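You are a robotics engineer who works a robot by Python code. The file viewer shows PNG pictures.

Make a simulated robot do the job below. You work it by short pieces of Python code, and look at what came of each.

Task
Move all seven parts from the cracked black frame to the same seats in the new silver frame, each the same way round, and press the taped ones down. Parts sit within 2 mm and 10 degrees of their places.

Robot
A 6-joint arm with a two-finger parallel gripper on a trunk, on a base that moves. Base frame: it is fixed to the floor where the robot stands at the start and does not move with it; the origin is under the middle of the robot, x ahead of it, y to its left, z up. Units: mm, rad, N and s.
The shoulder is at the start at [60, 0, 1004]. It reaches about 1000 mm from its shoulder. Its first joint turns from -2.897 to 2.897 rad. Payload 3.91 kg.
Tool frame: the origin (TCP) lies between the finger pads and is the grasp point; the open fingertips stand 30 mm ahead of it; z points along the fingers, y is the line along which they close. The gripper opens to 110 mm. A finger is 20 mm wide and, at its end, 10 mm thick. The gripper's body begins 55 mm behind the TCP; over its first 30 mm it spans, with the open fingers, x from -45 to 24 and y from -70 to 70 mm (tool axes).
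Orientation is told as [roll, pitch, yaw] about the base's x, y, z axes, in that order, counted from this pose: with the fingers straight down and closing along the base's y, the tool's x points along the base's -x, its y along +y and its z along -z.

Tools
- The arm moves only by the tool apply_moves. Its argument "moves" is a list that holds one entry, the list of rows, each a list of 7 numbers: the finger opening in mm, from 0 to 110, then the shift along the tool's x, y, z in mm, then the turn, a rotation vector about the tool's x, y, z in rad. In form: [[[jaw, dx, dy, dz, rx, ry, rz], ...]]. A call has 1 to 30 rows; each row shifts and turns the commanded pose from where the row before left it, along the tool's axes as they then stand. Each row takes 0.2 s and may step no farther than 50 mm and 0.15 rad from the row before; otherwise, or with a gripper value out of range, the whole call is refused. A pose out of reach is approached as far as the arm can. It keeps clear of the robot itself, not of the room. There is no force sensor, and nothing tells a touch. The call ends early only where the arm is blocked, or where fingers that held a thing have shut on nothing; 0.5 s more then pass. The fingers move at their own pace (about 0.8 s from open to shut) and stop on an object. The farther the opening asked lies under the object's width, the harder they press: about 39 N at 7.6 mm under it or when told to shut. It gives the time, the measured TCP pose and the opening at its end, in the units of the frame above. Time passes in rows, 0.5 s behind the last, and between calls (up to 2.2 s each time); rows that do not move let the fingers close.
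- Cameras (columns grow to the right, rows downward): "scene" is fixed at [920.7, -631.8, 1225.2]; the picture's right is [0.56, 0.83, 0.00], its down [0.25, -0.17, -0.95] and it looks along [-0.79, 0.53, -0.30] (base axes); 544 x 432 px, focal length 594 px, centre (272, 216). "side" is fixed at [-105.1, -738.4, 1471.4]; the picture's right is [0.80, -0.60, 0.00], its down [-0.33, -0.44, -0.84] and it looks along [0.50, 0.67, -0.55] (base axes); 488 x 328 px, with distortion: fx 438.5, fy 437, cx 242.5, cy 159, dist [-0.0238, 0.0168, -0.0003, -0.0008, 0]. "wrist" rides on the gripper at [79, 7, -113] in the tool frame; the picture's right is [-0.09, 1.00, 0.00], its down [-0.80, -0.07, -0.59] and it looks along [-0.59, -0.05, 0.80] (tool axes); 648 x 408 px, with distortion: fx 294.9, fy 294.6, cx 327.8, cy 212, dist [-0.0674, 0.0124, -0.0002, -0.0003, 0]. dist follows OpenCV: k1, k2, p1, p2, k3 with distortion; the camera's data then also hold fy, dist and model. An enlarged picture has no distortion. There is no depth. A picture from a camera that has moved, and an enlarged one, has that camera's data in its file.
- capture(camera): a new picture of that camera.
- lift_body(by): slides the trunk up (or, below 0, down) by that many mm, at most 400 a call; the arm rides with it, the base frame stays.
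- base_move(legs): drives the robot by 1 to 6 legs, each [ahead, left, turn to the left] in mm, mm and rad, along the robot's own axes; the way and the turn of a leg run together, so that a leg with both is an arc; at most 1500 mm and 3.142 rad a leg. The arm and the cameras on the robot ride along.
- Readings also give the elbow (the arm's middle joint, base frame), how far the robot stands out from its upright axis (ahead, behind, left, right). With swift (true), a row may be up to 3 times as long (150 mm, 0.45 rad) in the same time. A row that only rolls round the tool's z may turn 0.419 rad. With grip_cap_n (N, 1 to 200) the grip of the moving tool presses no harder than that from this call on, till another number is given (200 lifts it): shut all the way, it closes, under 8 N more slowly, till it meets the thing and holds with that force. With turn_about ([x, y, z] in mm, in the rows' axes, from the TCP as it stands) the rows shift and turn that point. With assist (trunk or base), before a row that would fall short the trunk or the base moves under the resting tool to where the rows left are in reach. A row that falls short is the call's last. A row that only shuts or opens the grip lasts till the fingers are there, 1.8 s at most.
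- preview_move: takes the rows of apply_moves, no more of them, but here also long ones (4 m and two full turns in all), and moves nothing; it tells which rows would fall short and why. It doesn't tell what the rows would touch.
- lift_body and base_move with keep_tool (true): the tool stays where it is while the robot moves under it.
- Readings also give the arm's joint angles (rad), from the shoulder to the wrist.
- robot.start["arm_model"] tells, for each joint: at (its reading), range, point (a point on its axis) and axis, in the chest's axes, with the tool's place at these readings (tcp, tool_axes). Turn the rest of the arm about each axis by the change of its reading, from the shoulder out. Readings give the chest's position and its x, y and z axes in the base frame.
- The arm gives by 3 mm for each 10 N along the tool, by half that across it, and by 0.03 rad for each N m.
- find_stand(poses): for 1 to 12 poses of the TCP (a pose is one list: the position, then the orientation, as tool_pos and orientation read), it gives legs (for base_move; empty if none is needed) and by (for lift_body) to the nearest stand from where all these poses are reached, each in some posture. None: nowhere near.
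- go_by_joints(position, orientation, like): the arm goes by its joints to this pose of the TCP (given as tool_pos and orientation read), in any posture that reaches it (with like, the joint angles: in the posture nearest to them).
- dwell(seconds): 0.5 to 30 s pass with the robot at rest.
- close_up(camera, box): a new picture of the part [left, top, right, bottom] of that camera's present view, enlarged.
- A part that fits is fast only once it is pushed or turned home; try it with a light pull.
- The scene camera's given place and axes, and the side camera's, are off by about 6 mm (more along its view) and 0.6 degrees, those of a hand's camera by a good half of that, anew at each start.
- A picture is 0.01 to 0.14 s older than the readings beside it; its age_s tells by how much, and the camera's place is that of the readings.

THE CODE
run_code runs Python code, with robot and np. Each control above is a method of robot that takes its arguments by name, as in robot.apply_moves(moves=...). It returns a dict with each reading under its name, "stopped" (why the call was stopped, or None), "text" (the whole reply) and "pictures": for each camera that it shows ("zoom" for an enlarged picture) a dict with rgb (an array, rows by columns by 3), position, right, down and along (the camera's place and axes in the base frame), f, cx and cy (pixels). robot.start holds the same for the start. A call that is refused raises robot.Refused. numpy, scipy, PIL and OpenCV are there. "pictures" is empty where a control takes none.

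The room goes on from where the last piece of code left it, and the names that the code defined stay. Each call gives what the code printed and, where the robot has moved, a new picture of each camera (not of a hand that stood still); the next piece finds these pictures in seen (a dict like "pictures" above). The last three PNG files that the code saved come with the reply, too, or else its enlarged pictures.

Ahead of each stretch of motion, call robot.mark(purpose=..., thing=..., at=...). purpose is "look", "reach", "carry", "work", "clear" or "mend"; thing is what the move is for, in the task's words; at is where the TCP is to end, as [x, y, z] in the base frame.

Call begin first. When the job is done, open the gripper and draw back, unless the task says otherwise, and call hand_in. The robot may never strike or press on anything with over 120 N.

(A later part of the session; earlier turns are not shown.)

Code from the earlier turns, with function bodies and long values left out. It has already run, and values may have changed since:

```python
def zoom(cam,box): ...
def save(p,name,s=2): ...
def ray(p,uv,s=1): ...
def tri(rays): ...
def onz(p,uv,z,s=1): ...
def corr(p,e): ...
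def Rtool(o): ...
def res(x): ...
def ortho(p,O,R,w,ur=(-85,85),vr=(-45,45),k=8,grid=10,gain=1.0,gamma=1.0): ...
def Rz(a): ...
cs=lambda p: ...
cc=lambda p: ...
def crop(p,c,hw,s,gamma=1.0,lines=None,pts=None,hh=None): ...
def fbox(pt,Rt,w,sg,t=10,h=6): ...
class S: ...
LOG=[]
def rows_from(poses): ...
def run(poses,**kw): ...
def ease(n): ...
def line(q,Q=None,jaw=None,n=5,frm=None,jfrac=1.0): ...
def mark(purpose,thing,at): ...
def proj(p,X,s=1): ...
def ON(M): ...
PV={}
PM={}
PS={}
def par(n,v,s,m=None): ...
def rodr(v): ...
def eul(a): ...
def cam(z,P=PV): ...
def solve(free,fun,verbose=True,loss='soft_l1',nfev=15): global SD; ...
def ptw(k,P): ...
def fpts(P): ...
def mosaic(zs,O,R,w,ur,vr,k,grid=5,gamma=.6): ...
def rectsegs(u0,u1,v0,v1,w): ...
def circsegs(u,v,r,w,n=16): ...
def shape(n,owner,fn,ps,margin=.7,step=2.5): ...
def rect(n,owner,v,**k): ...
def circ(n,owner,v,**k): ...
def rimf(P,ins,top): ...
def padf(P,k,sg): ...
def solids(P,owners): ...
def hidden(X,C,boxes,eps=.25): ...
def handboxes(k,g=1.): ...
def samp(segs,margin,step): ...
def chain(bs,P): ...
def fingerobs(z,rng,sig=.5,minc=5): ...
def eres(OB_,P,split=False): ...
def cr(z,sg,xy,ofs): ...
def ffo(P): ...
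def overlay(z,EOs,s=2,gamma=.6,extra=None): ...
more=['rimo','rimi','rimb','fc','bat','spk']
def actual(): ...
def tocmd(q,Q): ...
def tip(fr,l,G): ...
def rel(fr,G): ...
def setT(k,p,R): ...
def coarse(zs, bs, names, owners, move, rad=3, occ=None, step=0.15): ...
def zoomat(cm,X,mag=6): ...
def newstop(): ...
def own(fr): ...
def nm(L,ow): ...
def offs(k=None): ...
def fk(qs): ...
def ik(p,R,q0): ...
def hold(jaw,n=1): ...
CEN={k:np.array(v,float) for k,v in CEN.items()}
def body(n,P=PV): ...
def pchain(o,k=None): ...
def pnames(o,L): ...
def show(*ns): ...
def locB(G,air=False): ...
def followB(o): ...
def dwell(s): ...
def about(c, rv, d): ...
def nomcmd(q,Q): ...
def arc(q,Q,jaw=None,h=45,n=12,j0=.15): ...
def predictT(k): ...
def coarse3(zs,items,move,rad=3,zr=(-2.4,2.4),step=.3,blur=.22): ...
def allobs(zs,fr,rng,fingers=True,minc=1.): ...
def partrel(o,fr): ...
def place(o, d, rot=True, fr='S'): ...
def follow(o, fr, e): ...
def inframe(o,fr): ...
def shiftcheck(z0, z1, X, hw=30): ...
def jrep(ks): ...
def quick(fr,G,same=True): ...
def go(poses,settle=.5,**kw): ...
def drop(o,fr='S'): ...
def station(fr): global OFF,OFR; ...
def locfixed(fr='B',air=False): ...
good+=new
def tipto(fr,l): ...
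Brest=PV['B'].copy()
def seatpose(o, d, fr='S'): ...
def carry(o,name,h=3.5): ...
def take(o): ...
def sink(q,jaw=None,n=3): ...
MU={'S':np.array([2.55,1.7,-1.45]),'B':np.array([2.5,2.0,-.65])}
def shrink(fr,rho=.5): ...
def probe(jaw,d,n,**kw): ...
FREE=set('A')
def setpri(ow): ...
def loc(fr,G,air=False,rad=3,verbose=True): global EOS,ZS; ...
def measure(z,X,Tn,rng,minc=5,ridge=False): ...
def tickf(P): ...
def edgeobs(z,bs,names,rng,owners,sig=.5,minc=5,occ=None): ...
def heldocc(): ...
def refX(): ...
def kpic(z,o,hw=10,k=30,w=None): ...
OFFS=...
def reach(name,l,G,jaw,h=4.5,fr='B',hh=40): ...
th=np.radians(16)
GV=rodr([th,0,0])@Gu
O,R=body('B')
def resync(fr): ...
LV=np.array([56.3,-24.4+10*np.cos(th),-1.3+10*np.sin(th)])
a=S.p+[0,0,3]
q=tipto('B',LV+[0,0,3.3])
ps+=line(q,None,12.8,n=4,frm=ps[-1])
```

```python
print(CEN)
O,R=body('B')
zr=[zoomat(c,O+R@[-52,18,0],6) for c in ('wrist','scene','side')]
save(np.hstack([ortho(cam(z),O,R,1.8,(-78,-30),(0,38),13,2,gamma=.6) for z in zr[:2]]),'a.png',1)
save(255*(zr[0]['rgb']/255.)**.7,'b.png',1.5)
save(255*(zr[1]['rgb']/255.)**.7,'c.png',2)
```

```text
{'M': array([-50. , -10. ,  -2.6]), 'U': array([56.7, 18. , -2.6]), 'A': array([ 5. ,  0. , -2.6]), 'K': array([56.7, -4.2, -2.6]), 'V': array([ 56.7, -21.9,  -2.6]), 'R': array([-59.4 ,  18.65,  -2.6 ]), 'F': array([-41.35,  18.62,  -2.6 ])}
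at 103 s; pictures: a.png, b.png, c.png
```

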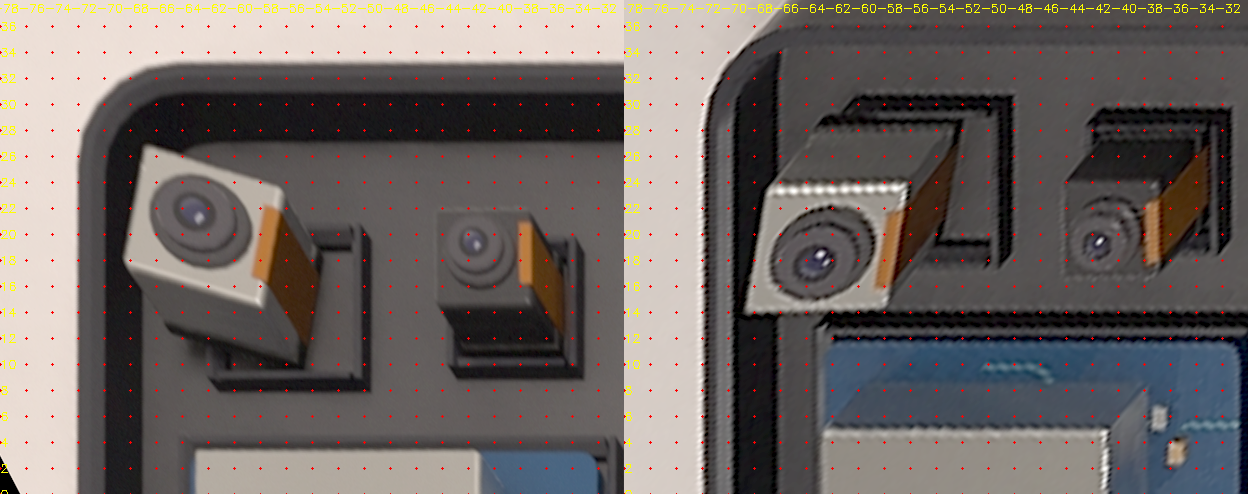

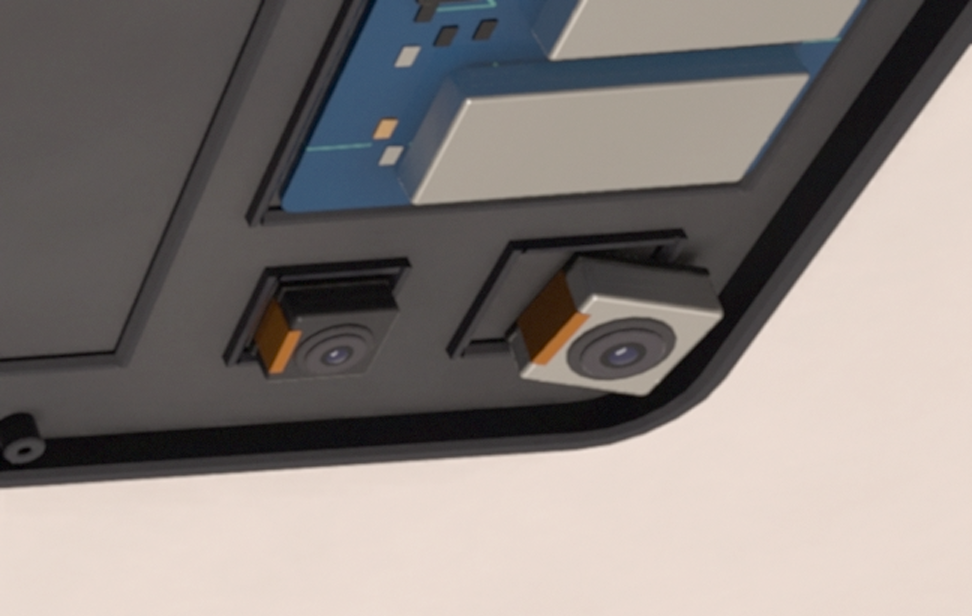

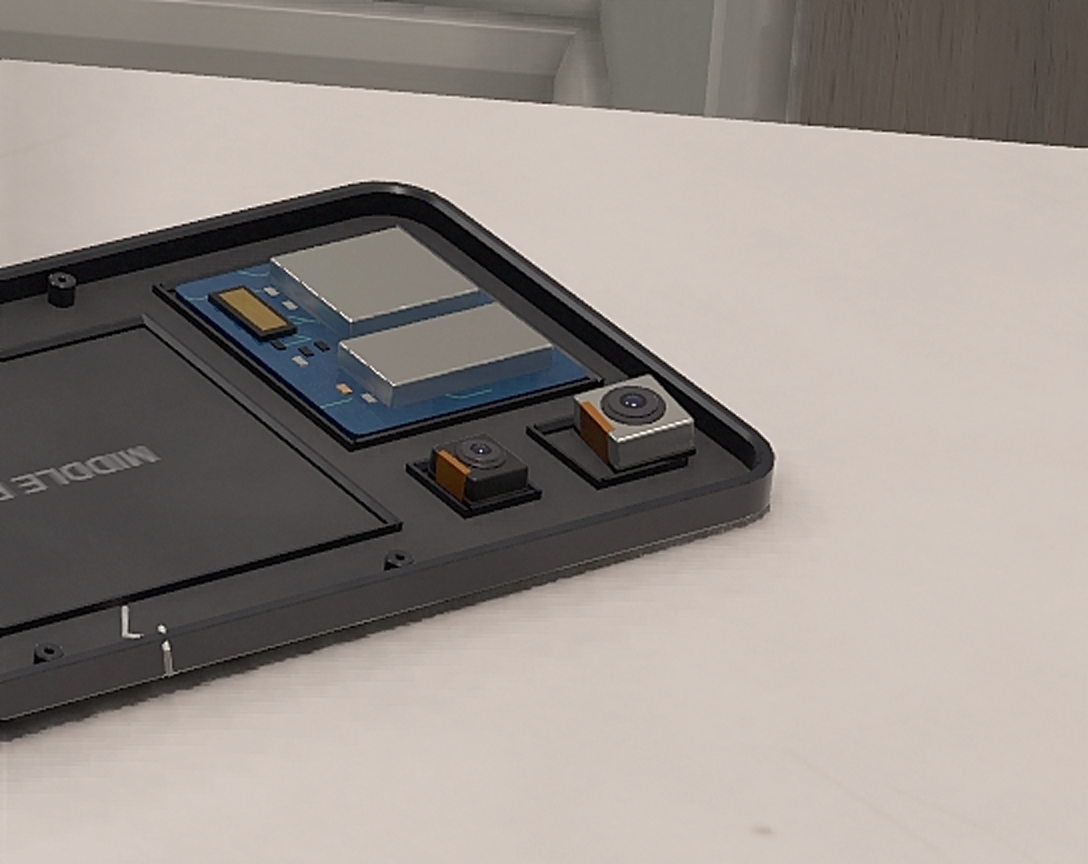

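```python
FREE.add('R');PV['qR']=np.array([-3.5,1.7,.9,0,0,-.14]);PM['qR']=PV['qR'].copy();PS['qR']=np.array([2,2,1,.1,.1,.1])
for rng in (14,9,6,4,3):
    EO=[]
    for z in zr: EO+=edgeobs(z,pchain('R'),pnames('R',good),rng if z['cam']=='wrist' else max(2,rng*.5),'R')+edgeobs(z,pchain('R'),pnames('R',more),rng if z['cam']=='wrist' else max(2,rng*.5),'R',sig=1,minc=2.5)
    solve(['qR'],lambda P:eres(EO,P)*min(1,2/rng),nfev=8);show('qR')
save(overlay(zr[0],EO,2,.7),'a.png',1);save(overlay(zr[1],EO,2,.7),'b.png',1)
```

```text
n 88 med 0.69 rms 1.33
qR [  -3.04    1.58    0.8   -26.61   42.94 -132.23] +- [ 0.21  0.22  0.14 27.89 23.28 42.64]
n 86 med 0.64 rms 1.22
qR [  -2.77    1.13    0.77  -44.93   40.1  -166.21] +- [ 0.13  0.14  0.09 18.87 15.25 30.85]
n 88 med 0.86 rms 1.4
qR [  -2.69    1.04    0.8   -25.89   53.12 -200.24] +- [ 0.09  0.09  0.06 12.59 11.1  21.66]
n 84 med 1.03 rms 1.42
qR [  -2.72    1.04    0.78  -20.35   48.89 -212.12] +- [ 0.06  0.06  0.04  8.79  7.64 15.29]
n 83 med 1.28 rms 1.75
qR [  -2.69    1.01    0.8   -19.14   41.4  -229.05] +- [ 0.05  0.05  0.03  6.82  6.18 12.16]
at 103 s; pictures: a.png, b.png
```

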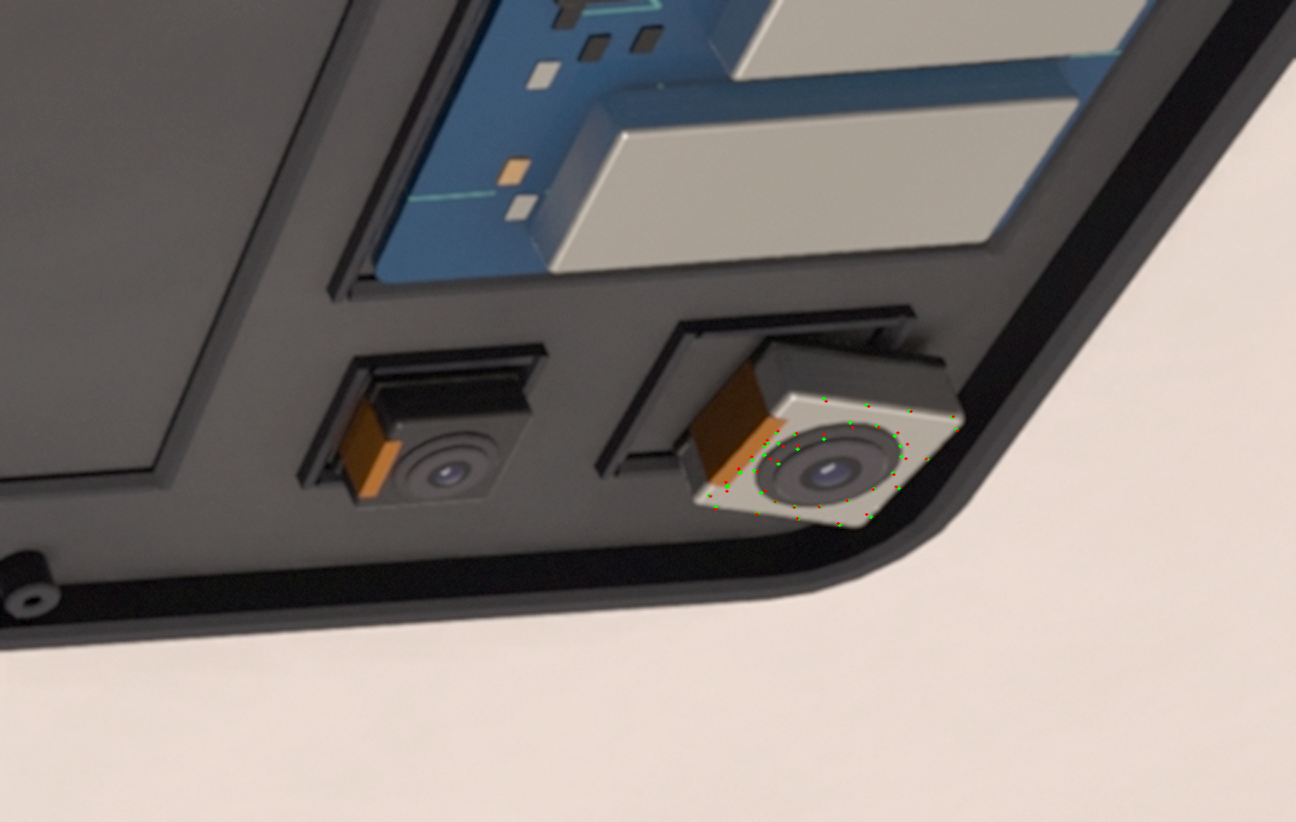

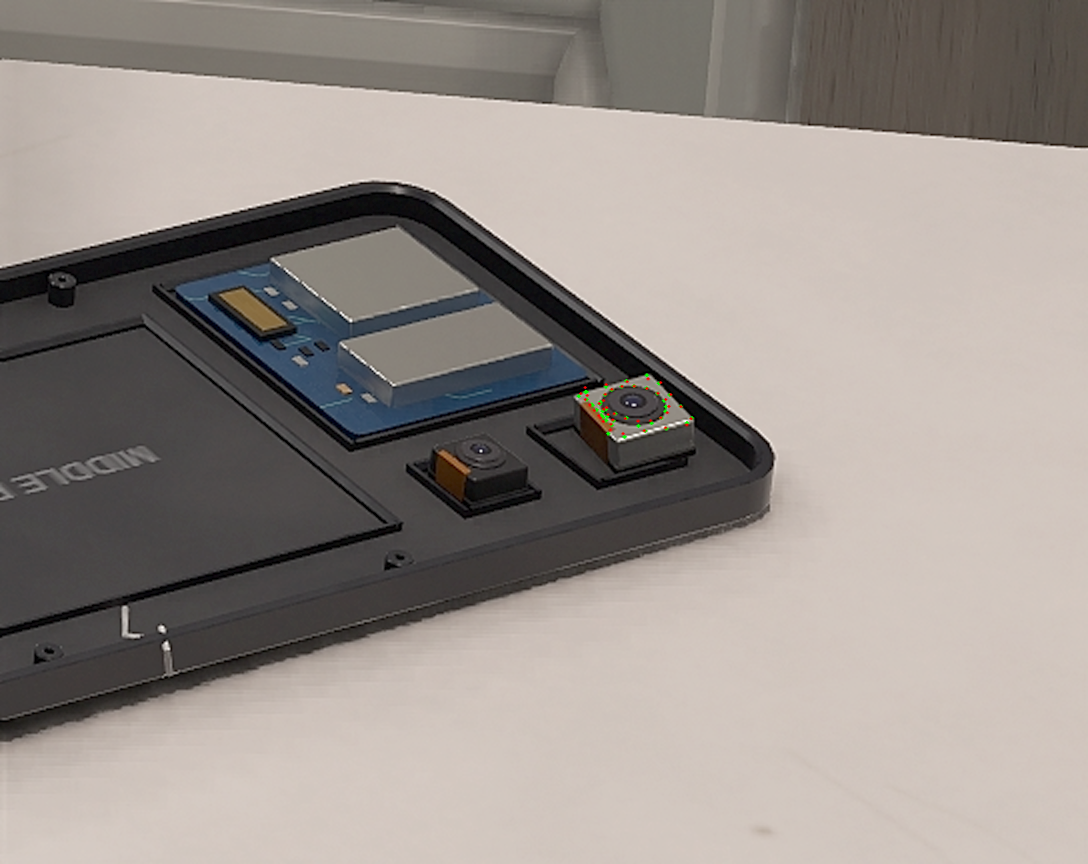

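```python
def carry(o,name,h=3.5,hh=40):
    station('S');mark('carry',name,seatpose(o,[0,0,0])[0]);q,Q=nomcmd(*seatpose(o,[0,0,h]));ps=arc(q,Q,S.jaw,h=hh)
    t=robot.preview_move(moves=[rows_from(ps)])['text']
    if 'every row is in reach' not in t: raise RuntimeError(t)
    return go(ps)
mark('reach','vibration motor',tip('B',LV,GV)[0])
go([(tipto('B',LV)+shrink('B',.4),S.R,12.8)]);loc('B',GV,rad=1.8)
```

```text
t 103.9 cmd [ 413.95 -184.53  838.12] read-cmd [ 1.35 -2.17 -1.52] rot err [ 2.73  4.27 -0.22] jaw 12.8 12.6
n 1427 med 0.43 rms 1.07
tip in frame [ 57.08 -14.32   1.47] [-4.43 -4.27 -7.36]
actual-cmd [ 2.91  0.86 -1.05] [ 0.53  4.63 -0.73] actual-read [1.56 3.03 0.47]
B moved [-0.01 -0.01  0.01  0.06  0.04  0.07]  
{'M': [-0.42, 0.14, -3.28], 'U': [0.03, -0.1, -2.91], 'V': [-0.51, 0.14, 14.53], 'R': [-2.83, 1.11, -173.42], 'F': [-0.02, 0.67, 3.59]}
qR [  -2.83    1.11    0.66  -18.76  147.8  -173.42] +- [0.05 0.05 0.03 6.75 6.35 9.98]
at 104 s; pictures: scene, wrist, side, a.png, b.png, c.png
```

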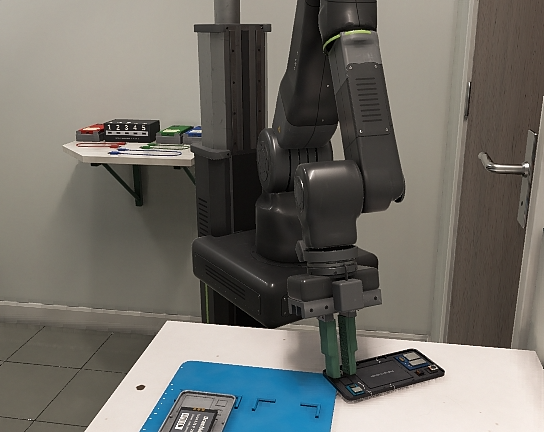

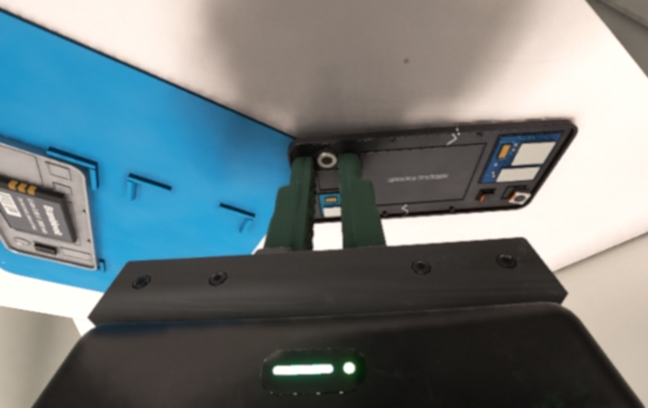

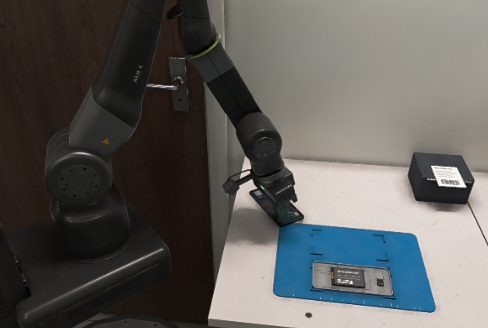

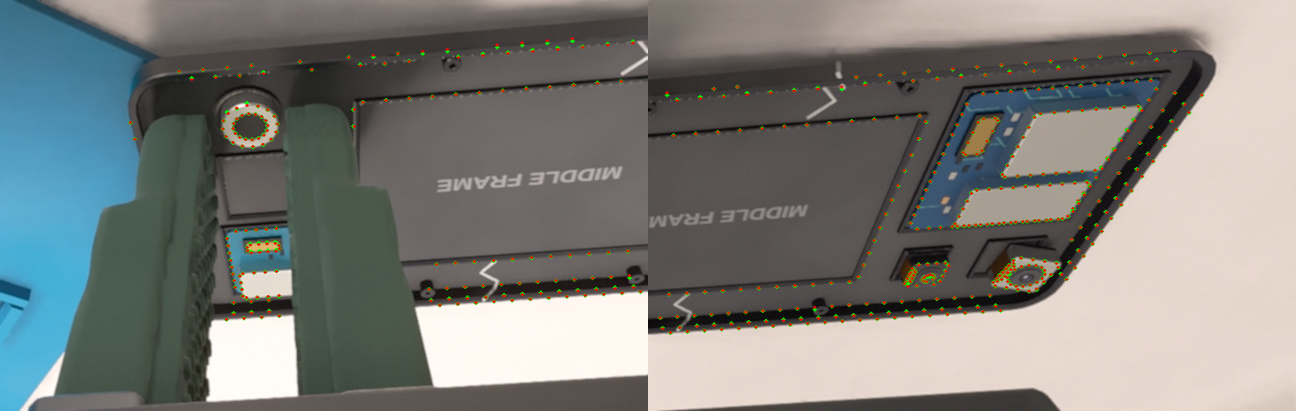

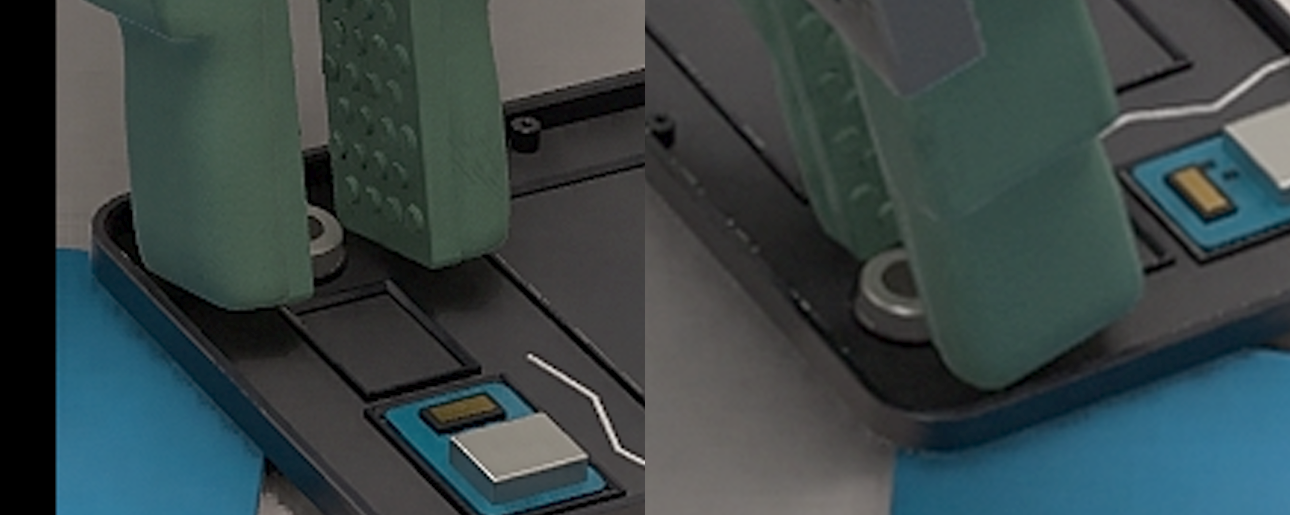

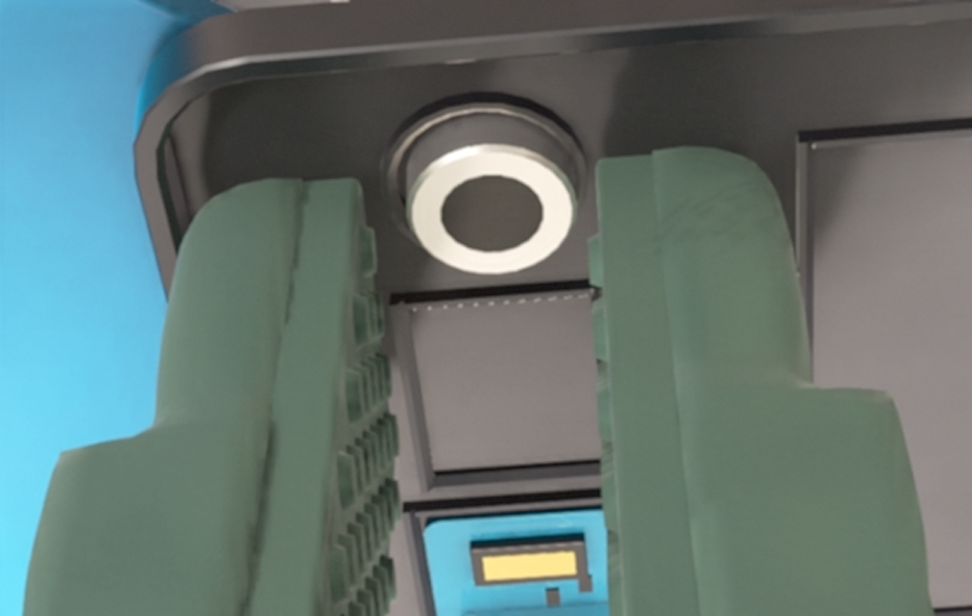

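```python
go(hold(9.3,1));loc('B',GV,rad=1.5)
```

```text
t 105.0 cmd [ 413.95 -184.53  838.12] read-cmd [ 0.75 -0.37 -1.72] rot err [ 3.06  6.25 -0.23] jaw 9.3 9.8
n 1399 med 0.45 rms 1.05
tip in frame [ 56.5  -14.63   1.36] [-5.23 -3.93 -8.1 ]
actual-cmd [ 2.64  1.06 -1.17] [ 0.84  5.31 -0.41] actual-read [1.9  1.43 0.55]
B moved [-0.13 -0.38 -0.01  0.07 -0.15  1.08]  
{'M': [0.07, -0.09, -2.7], 'U': [0.03, -0.07, -5.94], 'V': [-0.39, -0.01, 17.97], 'R': [-2.6, 0.72, -156.81], 'F': [0.38, 0.46, 0.35]}
qR [  -2.6     0.72    0.64  -18.17  156.26 -156.81] +- [0.05 0.05 0.03 6.71 6.16 9.8 ]
at 105 s; pictures: scene, wrist, side, a.png, b.png, c.png
```

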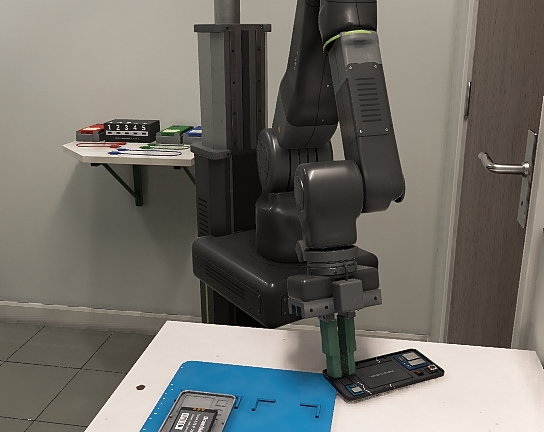

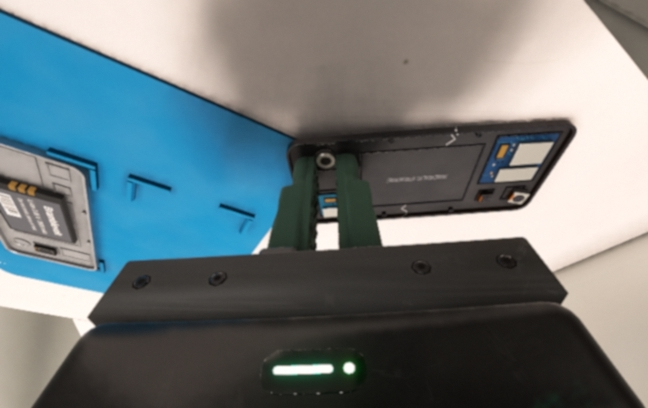

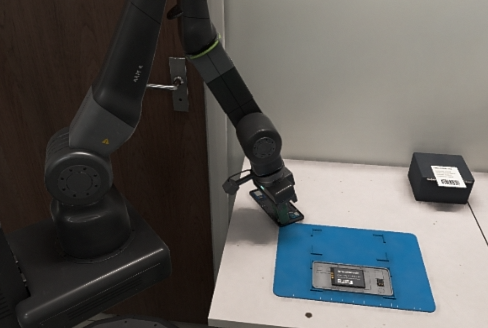

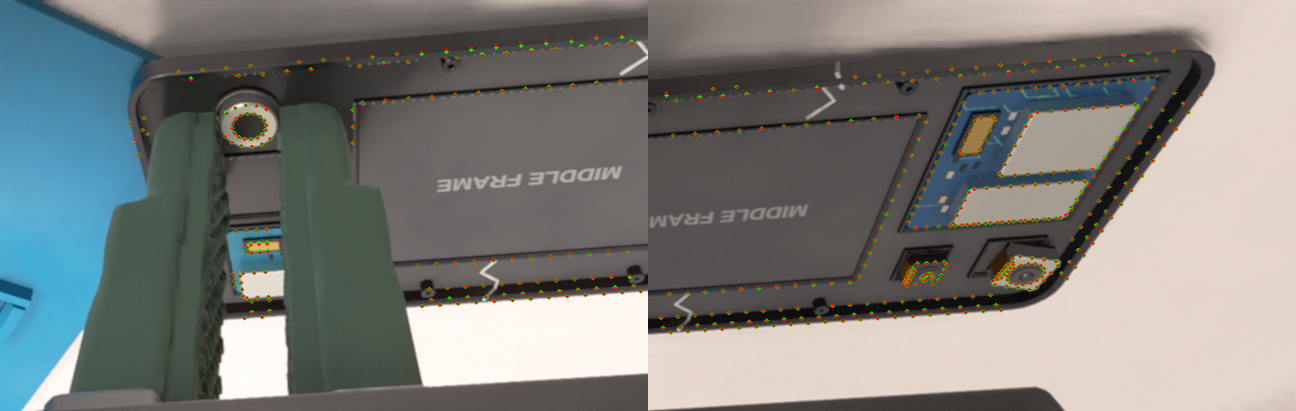

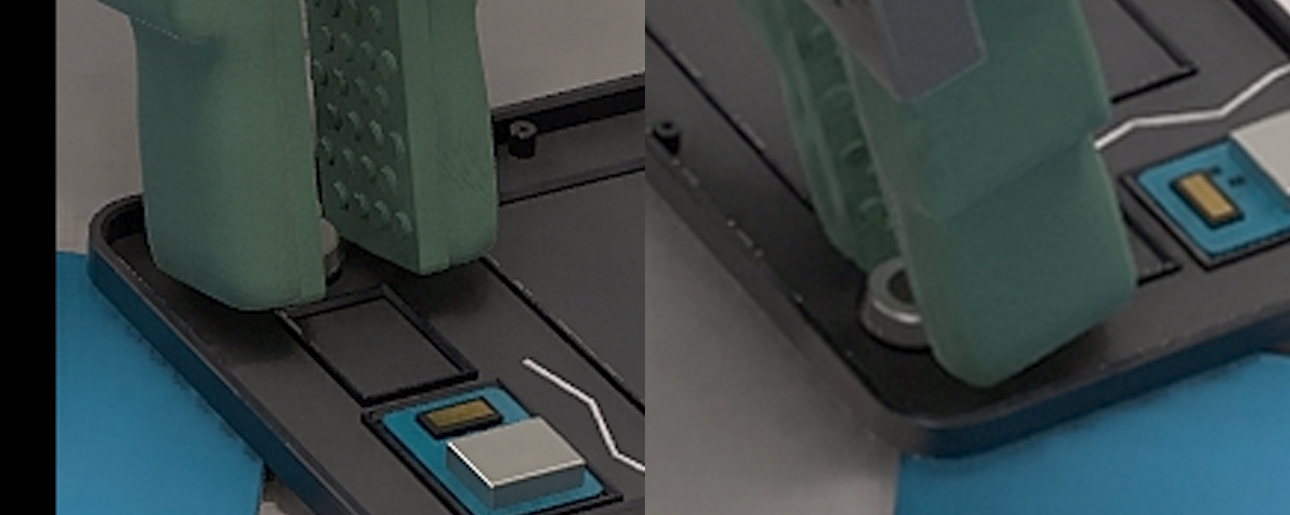

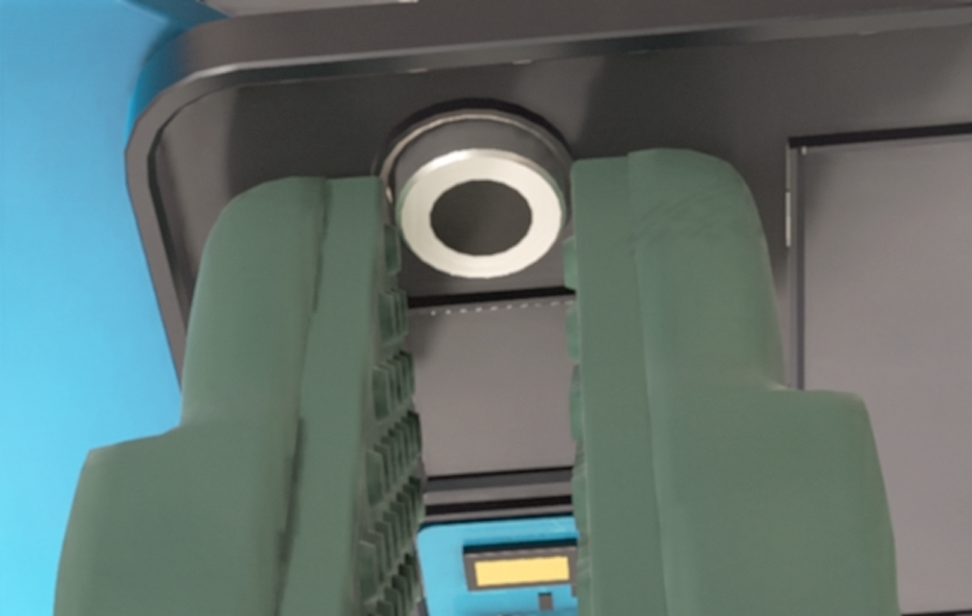

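```python
O,R=body('B');q,Q=about(O+R@CEN['V'],R@[0,-.02,0],R@[0,0,3.])
mark('work','vibration motor',q+MU['B']);take('V')
go(line(q,Q,9.3,4));loc('B',GV,air=True,rad=2)
```

```text
t 107.3 cmd [ 414.07 -183.82  841.09] read-cmd [ 1.43 -1.68 -3.09] rot err [-1.45  3.9   0.89] jaw 9.3 9.8
n 1399 med 0.43 rms 1.01
tip in frame [ 56.69 -14.1    3.64] [ -0.85 -25.39  -8.53]
actual-cmd [ 3.04  0.76 -1.87] [-1.54  1.32 -0.6 ] actual-read [1.61 2.45 1.22]
B moved [ 0.03  0.    0.03  0.01 -0.21  0.15]  
{'M': [0.08, -0.1, -3.43], 'U': [0.01, -0.08, -4.59], 'R': [-2.57, 0.71, -157.27], 'F': [0.38, 0.42, -3.8]}
qR [  -2.57    0.71    0.64  -18.06  155.38 -157.27] +- [0.05 0.05 0.03 6.63 6.19 9.59]
qV [-0.4  -0.01  0.01  4.35  3.86 18.84] +- [ 0.02  0.03  0.03  4.08  4.77 10.  ]
held V vs seat [-0.14  0.53  2.25] [  8.41 -17.62  18.51]
at 107 s; pictures: scene, wrist, side, a.png, b.png, c.png
```

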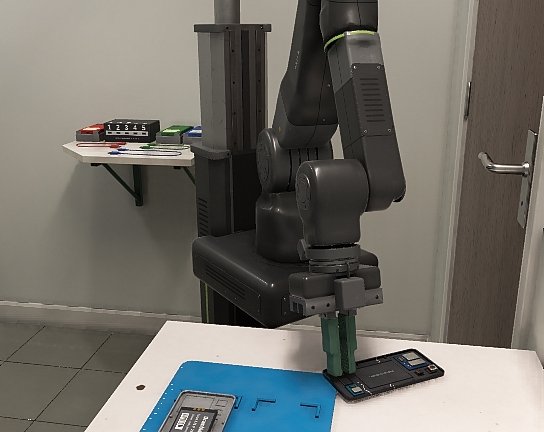

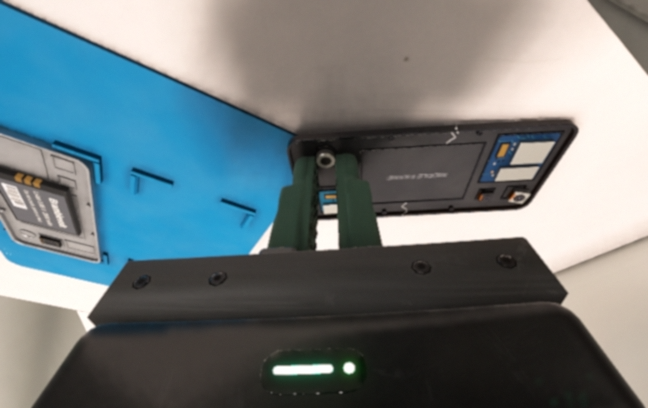

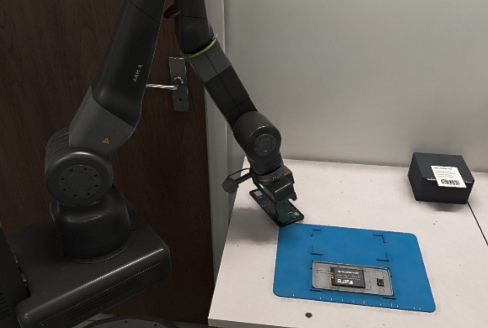

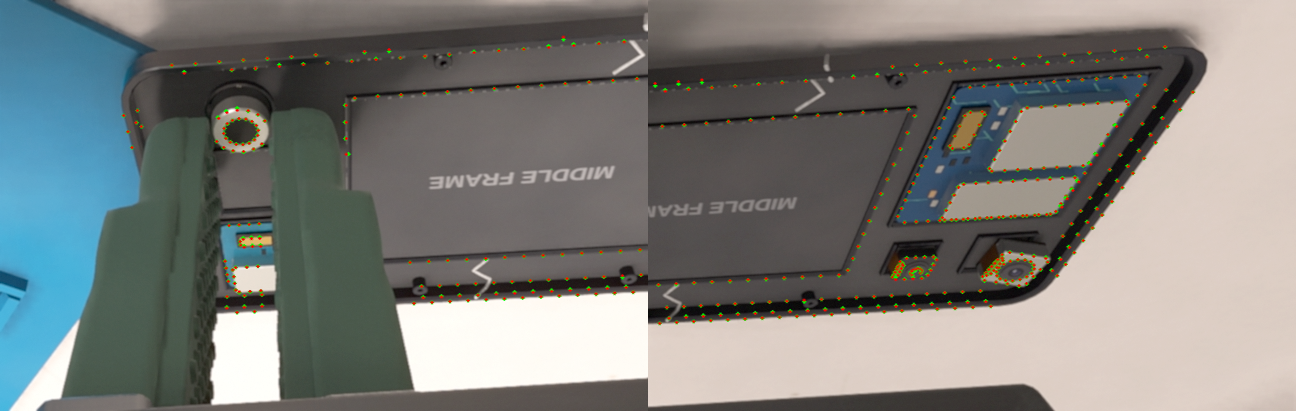

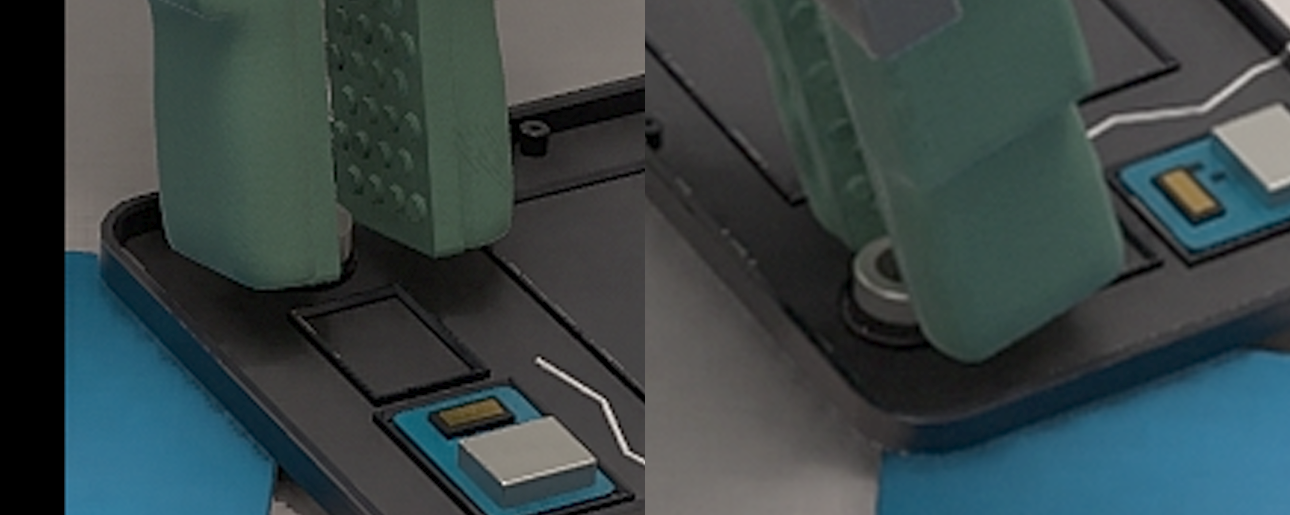

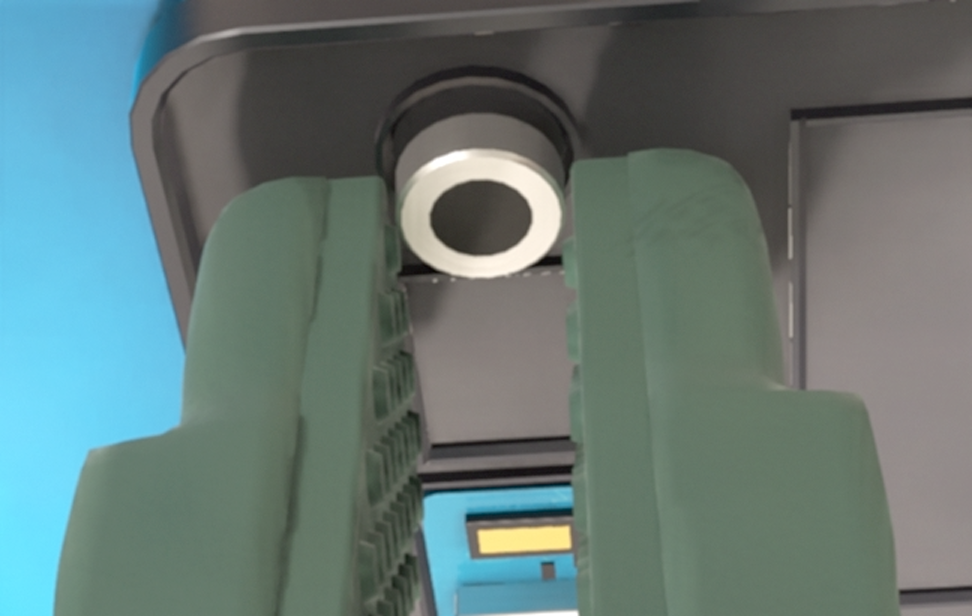

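```python
PV['qV'][5]=PM['qV'][5]=-.006
carry('V','vibration motor',h=3.5);loc('S',GV)
```

```text
t 112.0 cmd [ 436.63 -453.41  841.72] read-cmd [ 0.97  0.71 -2.22] rot err [2.22 5.48 4.34] jaw 9.3 9.8
n 1414 med 0.55 rms 1.02
tip in frame [ 57.21 -14.21   3.53] [-12.72  -3.49  -0.31]
actual-cmd [ 3.12  1.77 -2.57] [2.4  7.35 3.7 ] actual-read [ 2.15  1.07 -0.34]
S moved [-0.02 -0.01 -0.    0.    0.1  -0.04] in holder [-0.18 -0.59 -0.02]
{'A': [-10.32, -0.53, 24.2], 'K': [-0.38, -0.2, 2.15]}
qA [-10.32  -0.53   0.84  17.12  12.42  24.2 ] +- [0.02 0.02 0.02 1.19 0.84 0.75]
qV [-0.39 -0.11 -0.    2.08  0.79 -5.34] +- [ 0.02  0.03  0.03  4.04  5.03 10.  ]
held V vs seat [0.37 0.28 2.23] [-5.42  1.26  2.42]
at 112 s; pictures: scene, wrist, side, a.png, b.png, c.png
```

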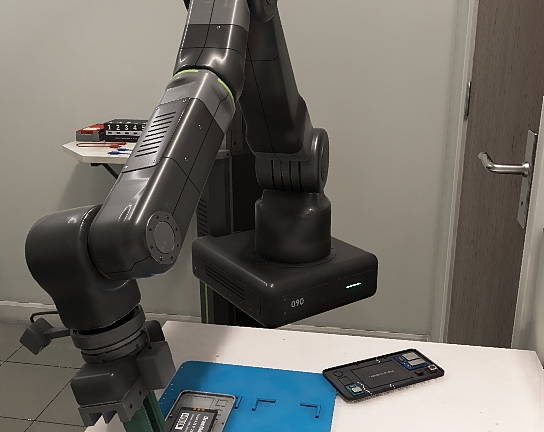

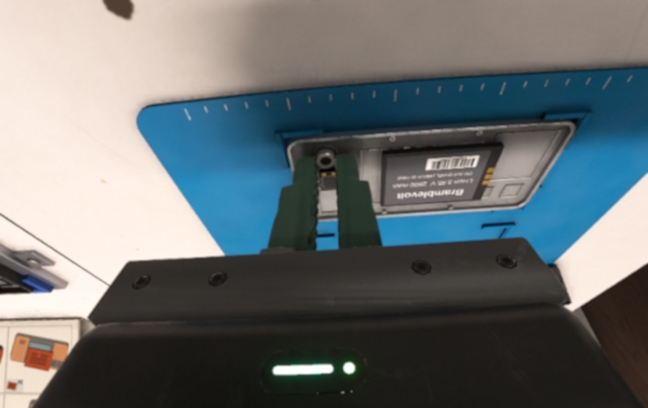

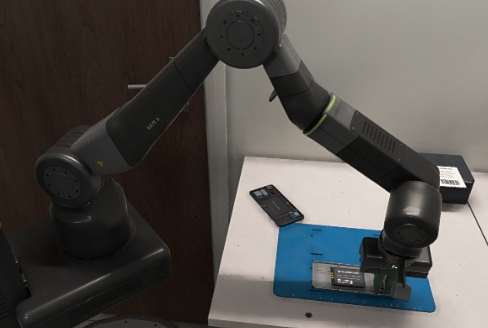

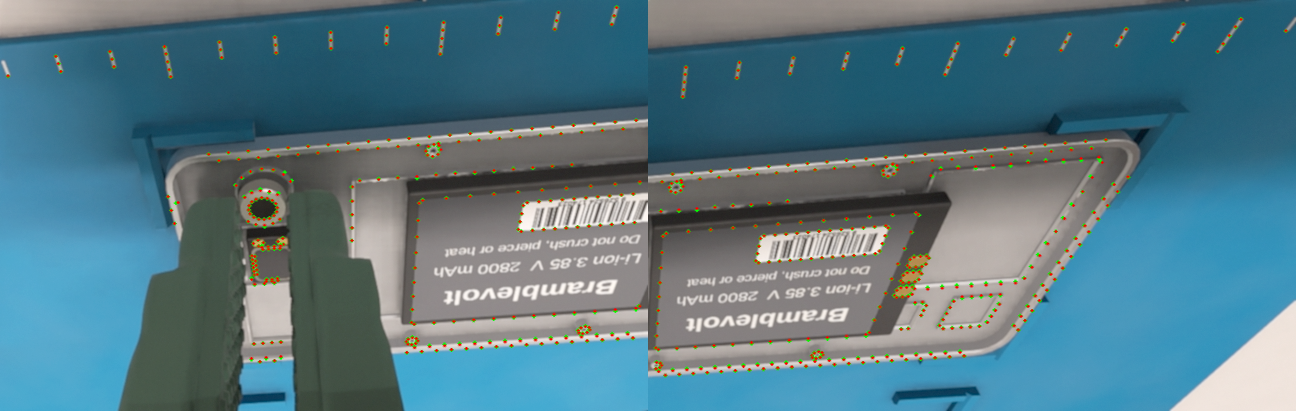

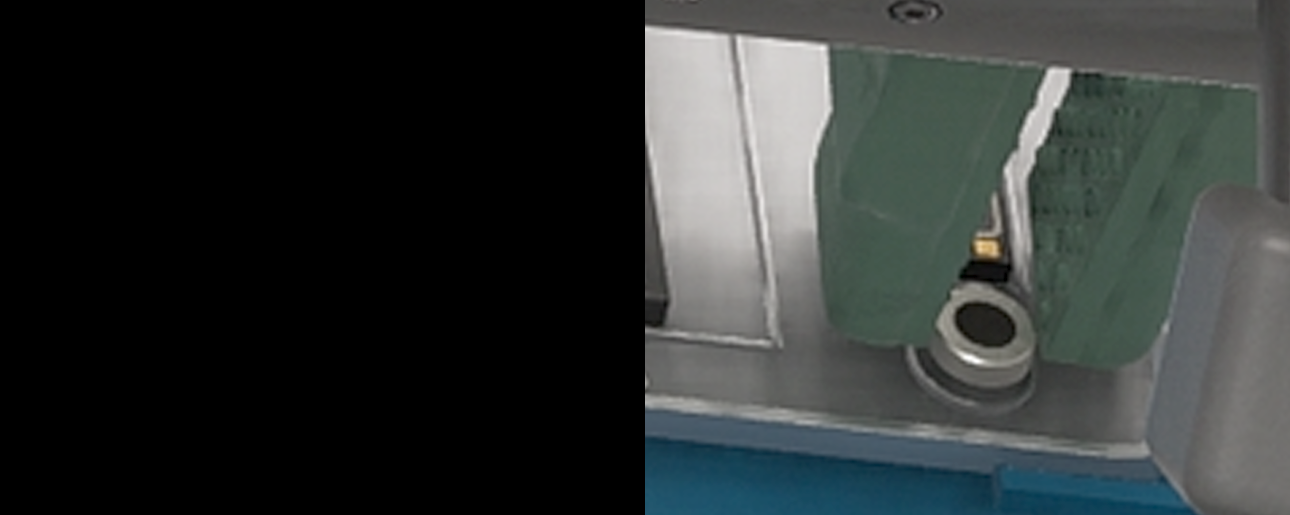

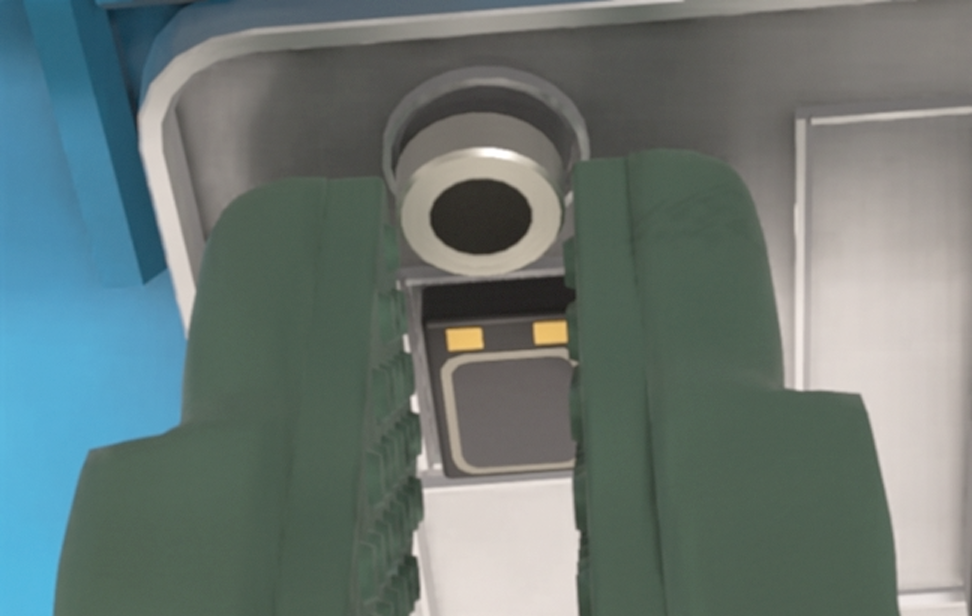

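```python
q,Q=place('V',[0,-.05,0.],rot=False)
go(sink(q+shrink('S',.5),None,2));loc('S',GV,rad=1.8)
```

```text
t 113.2 cmd [ 436.47 -453.39  838.86] read-cmd [ 2.43 -0.11 -1.06] rot err [2.22 5.48 4.34] jaw 9.3 9.8
n 1406 med 0.55 rms 1.02
tip in frame [ 57.15 -14.04   1.04] [-13.06  -3.16  -0.58]
actual-cmd [ 3.38  1.89 -2.2 ] [2.33 7.6  3.27] actual-read [ 0.95  2.   -1.14]
S moved [ 0.02 -0.03 -0.02  0.12 -0.2  -0.16] in holder [-0.14 -0.59 -0.03]
{'A': [-10.35, -0.5, 24.3], 'K': [-0.41, -0.23, 1.88]}
qA [-10.35  -0.5    0.76  16.38  12.83  24.3 ] +- [0.03 0.02 0.02 1.21 0.85 0.76]
qV [-0.38 -0.07 -0.    2.59 -1.02 -5.53] +- [ 0.02  0.03  0.03  4.02  5.02 10.  ]
held V vs seat [ 0.32  0.49 -0.26] [-5.24 -0.22  1.97]
at 113 s; pictures: scene, wrist, side, a.png, b.png, c.png
```

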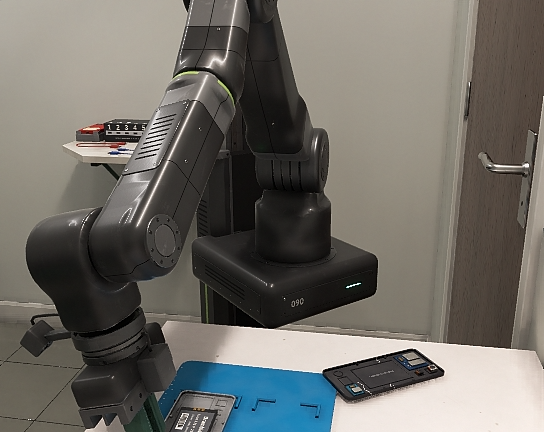

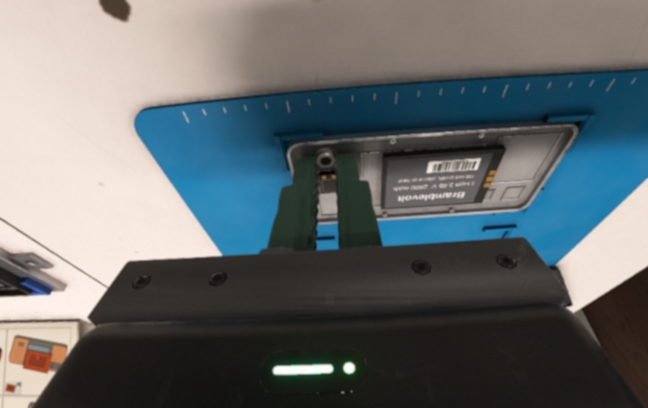

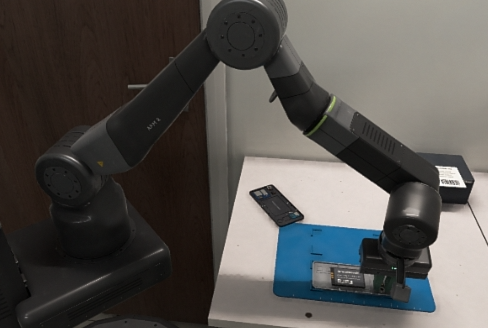

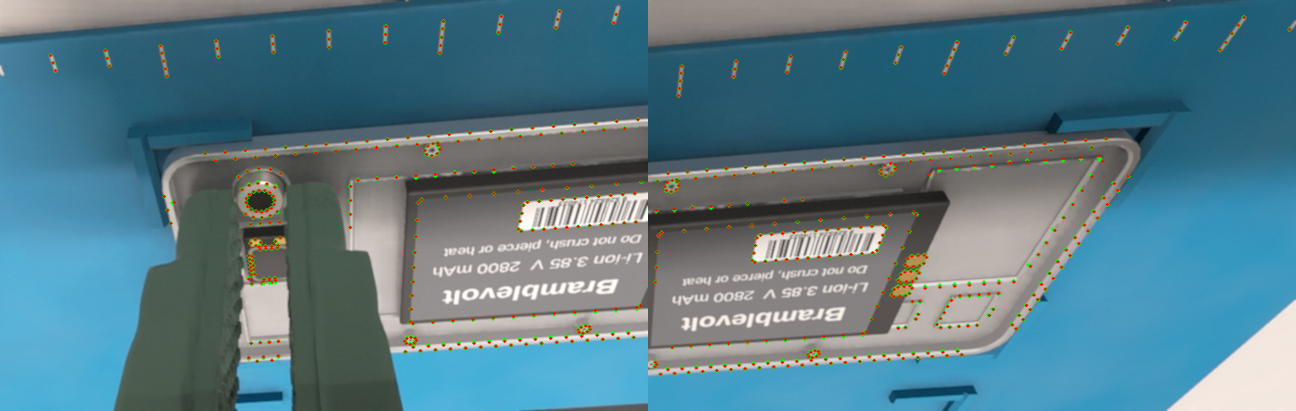

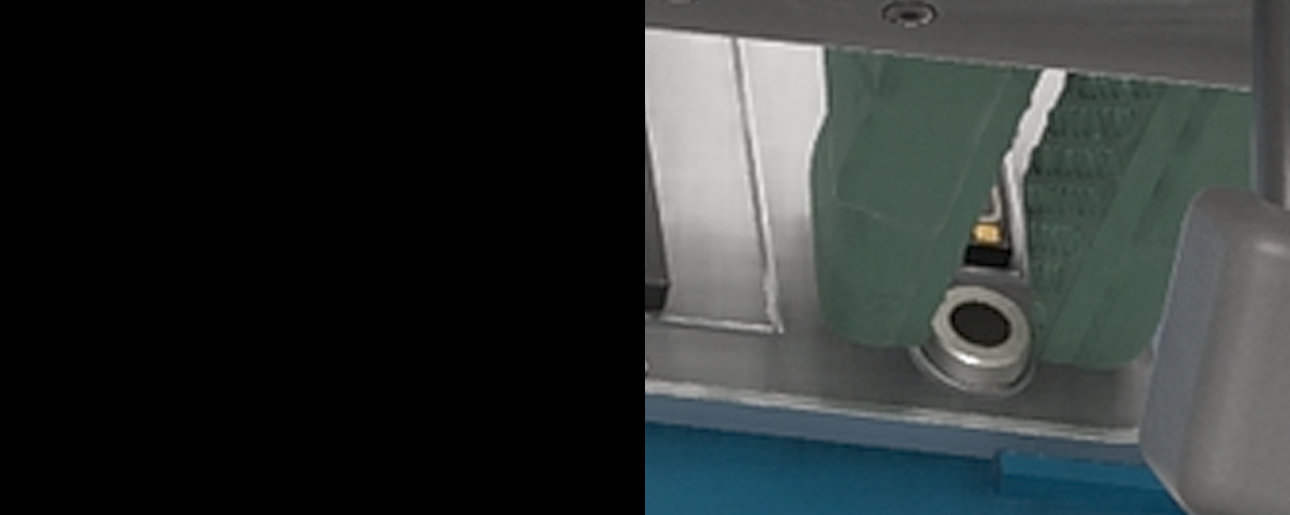

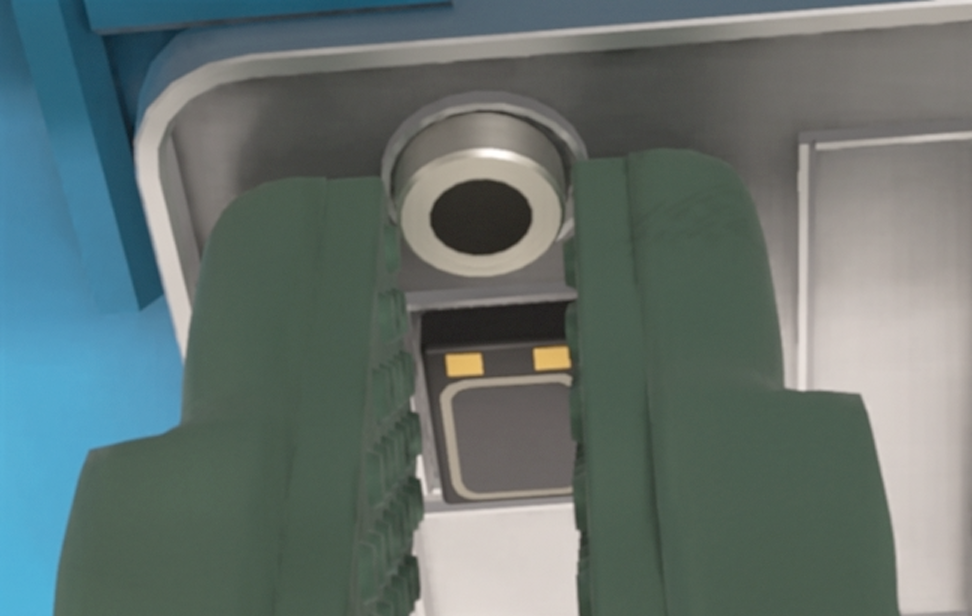

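```python
drop('V');O,R=body('S');cV=CEN['V']+PV['qV'][:3]+[.1,0,0]
LP=np.array([cV[0],cV[1]+9.6,3.9]);q=tipto('S',LP+[0,0,2.6])
mark('clear','vibration motor',tip('S',LP+[0,0,2.6],GV)[0])
up=S.p+[0,0,2.5]
go(hold(13.45,1)+[(S.p+[0,0,1.],S.R,13.45),(S.p+[0,0,3.5]+(q-S.p)*[.3,.3,0],S.R,13.45),(q,S.R,13.45),(q,S.R,13.45),(q,S.R,2)]);loc('S',GV,rad=1.8)
```

```text
t 115.4 cmd [ 438.02 -451.79  844.32] read-cmd [ 1.98  1.59 -1.72] rot err [0.2  2.04 4.27] jaw 2 0.0
n 1346 med 0.57 rms 1.03
tip in frame [ 56.63 -11.03   6.83] [-11.94  -9.84  -1.11]
actual-cmd [ 3.44  2.97 -1.89] [-1.51  2.18  3.24] actual-read [ 1.46  1.39 -0.17]
S moved [-0.01  0.06  0.   -0.    0.14  0.47] in holder [-0.19 -0.55 -0.03]
{'A': [-10.3, -0.53, 24.17], 'K': [-0.41, -0.23, 1.88], 'V': [0.19, 0.19, 4.56]}
qA [-10.3   -0.53   0.87  17.19  11.83  24.17] +- [0.02 0.02 0.02 1.26 0.87 0.76]
at 115 s; pictures: scene, wrist, side, a.png, b.png, c.png
```

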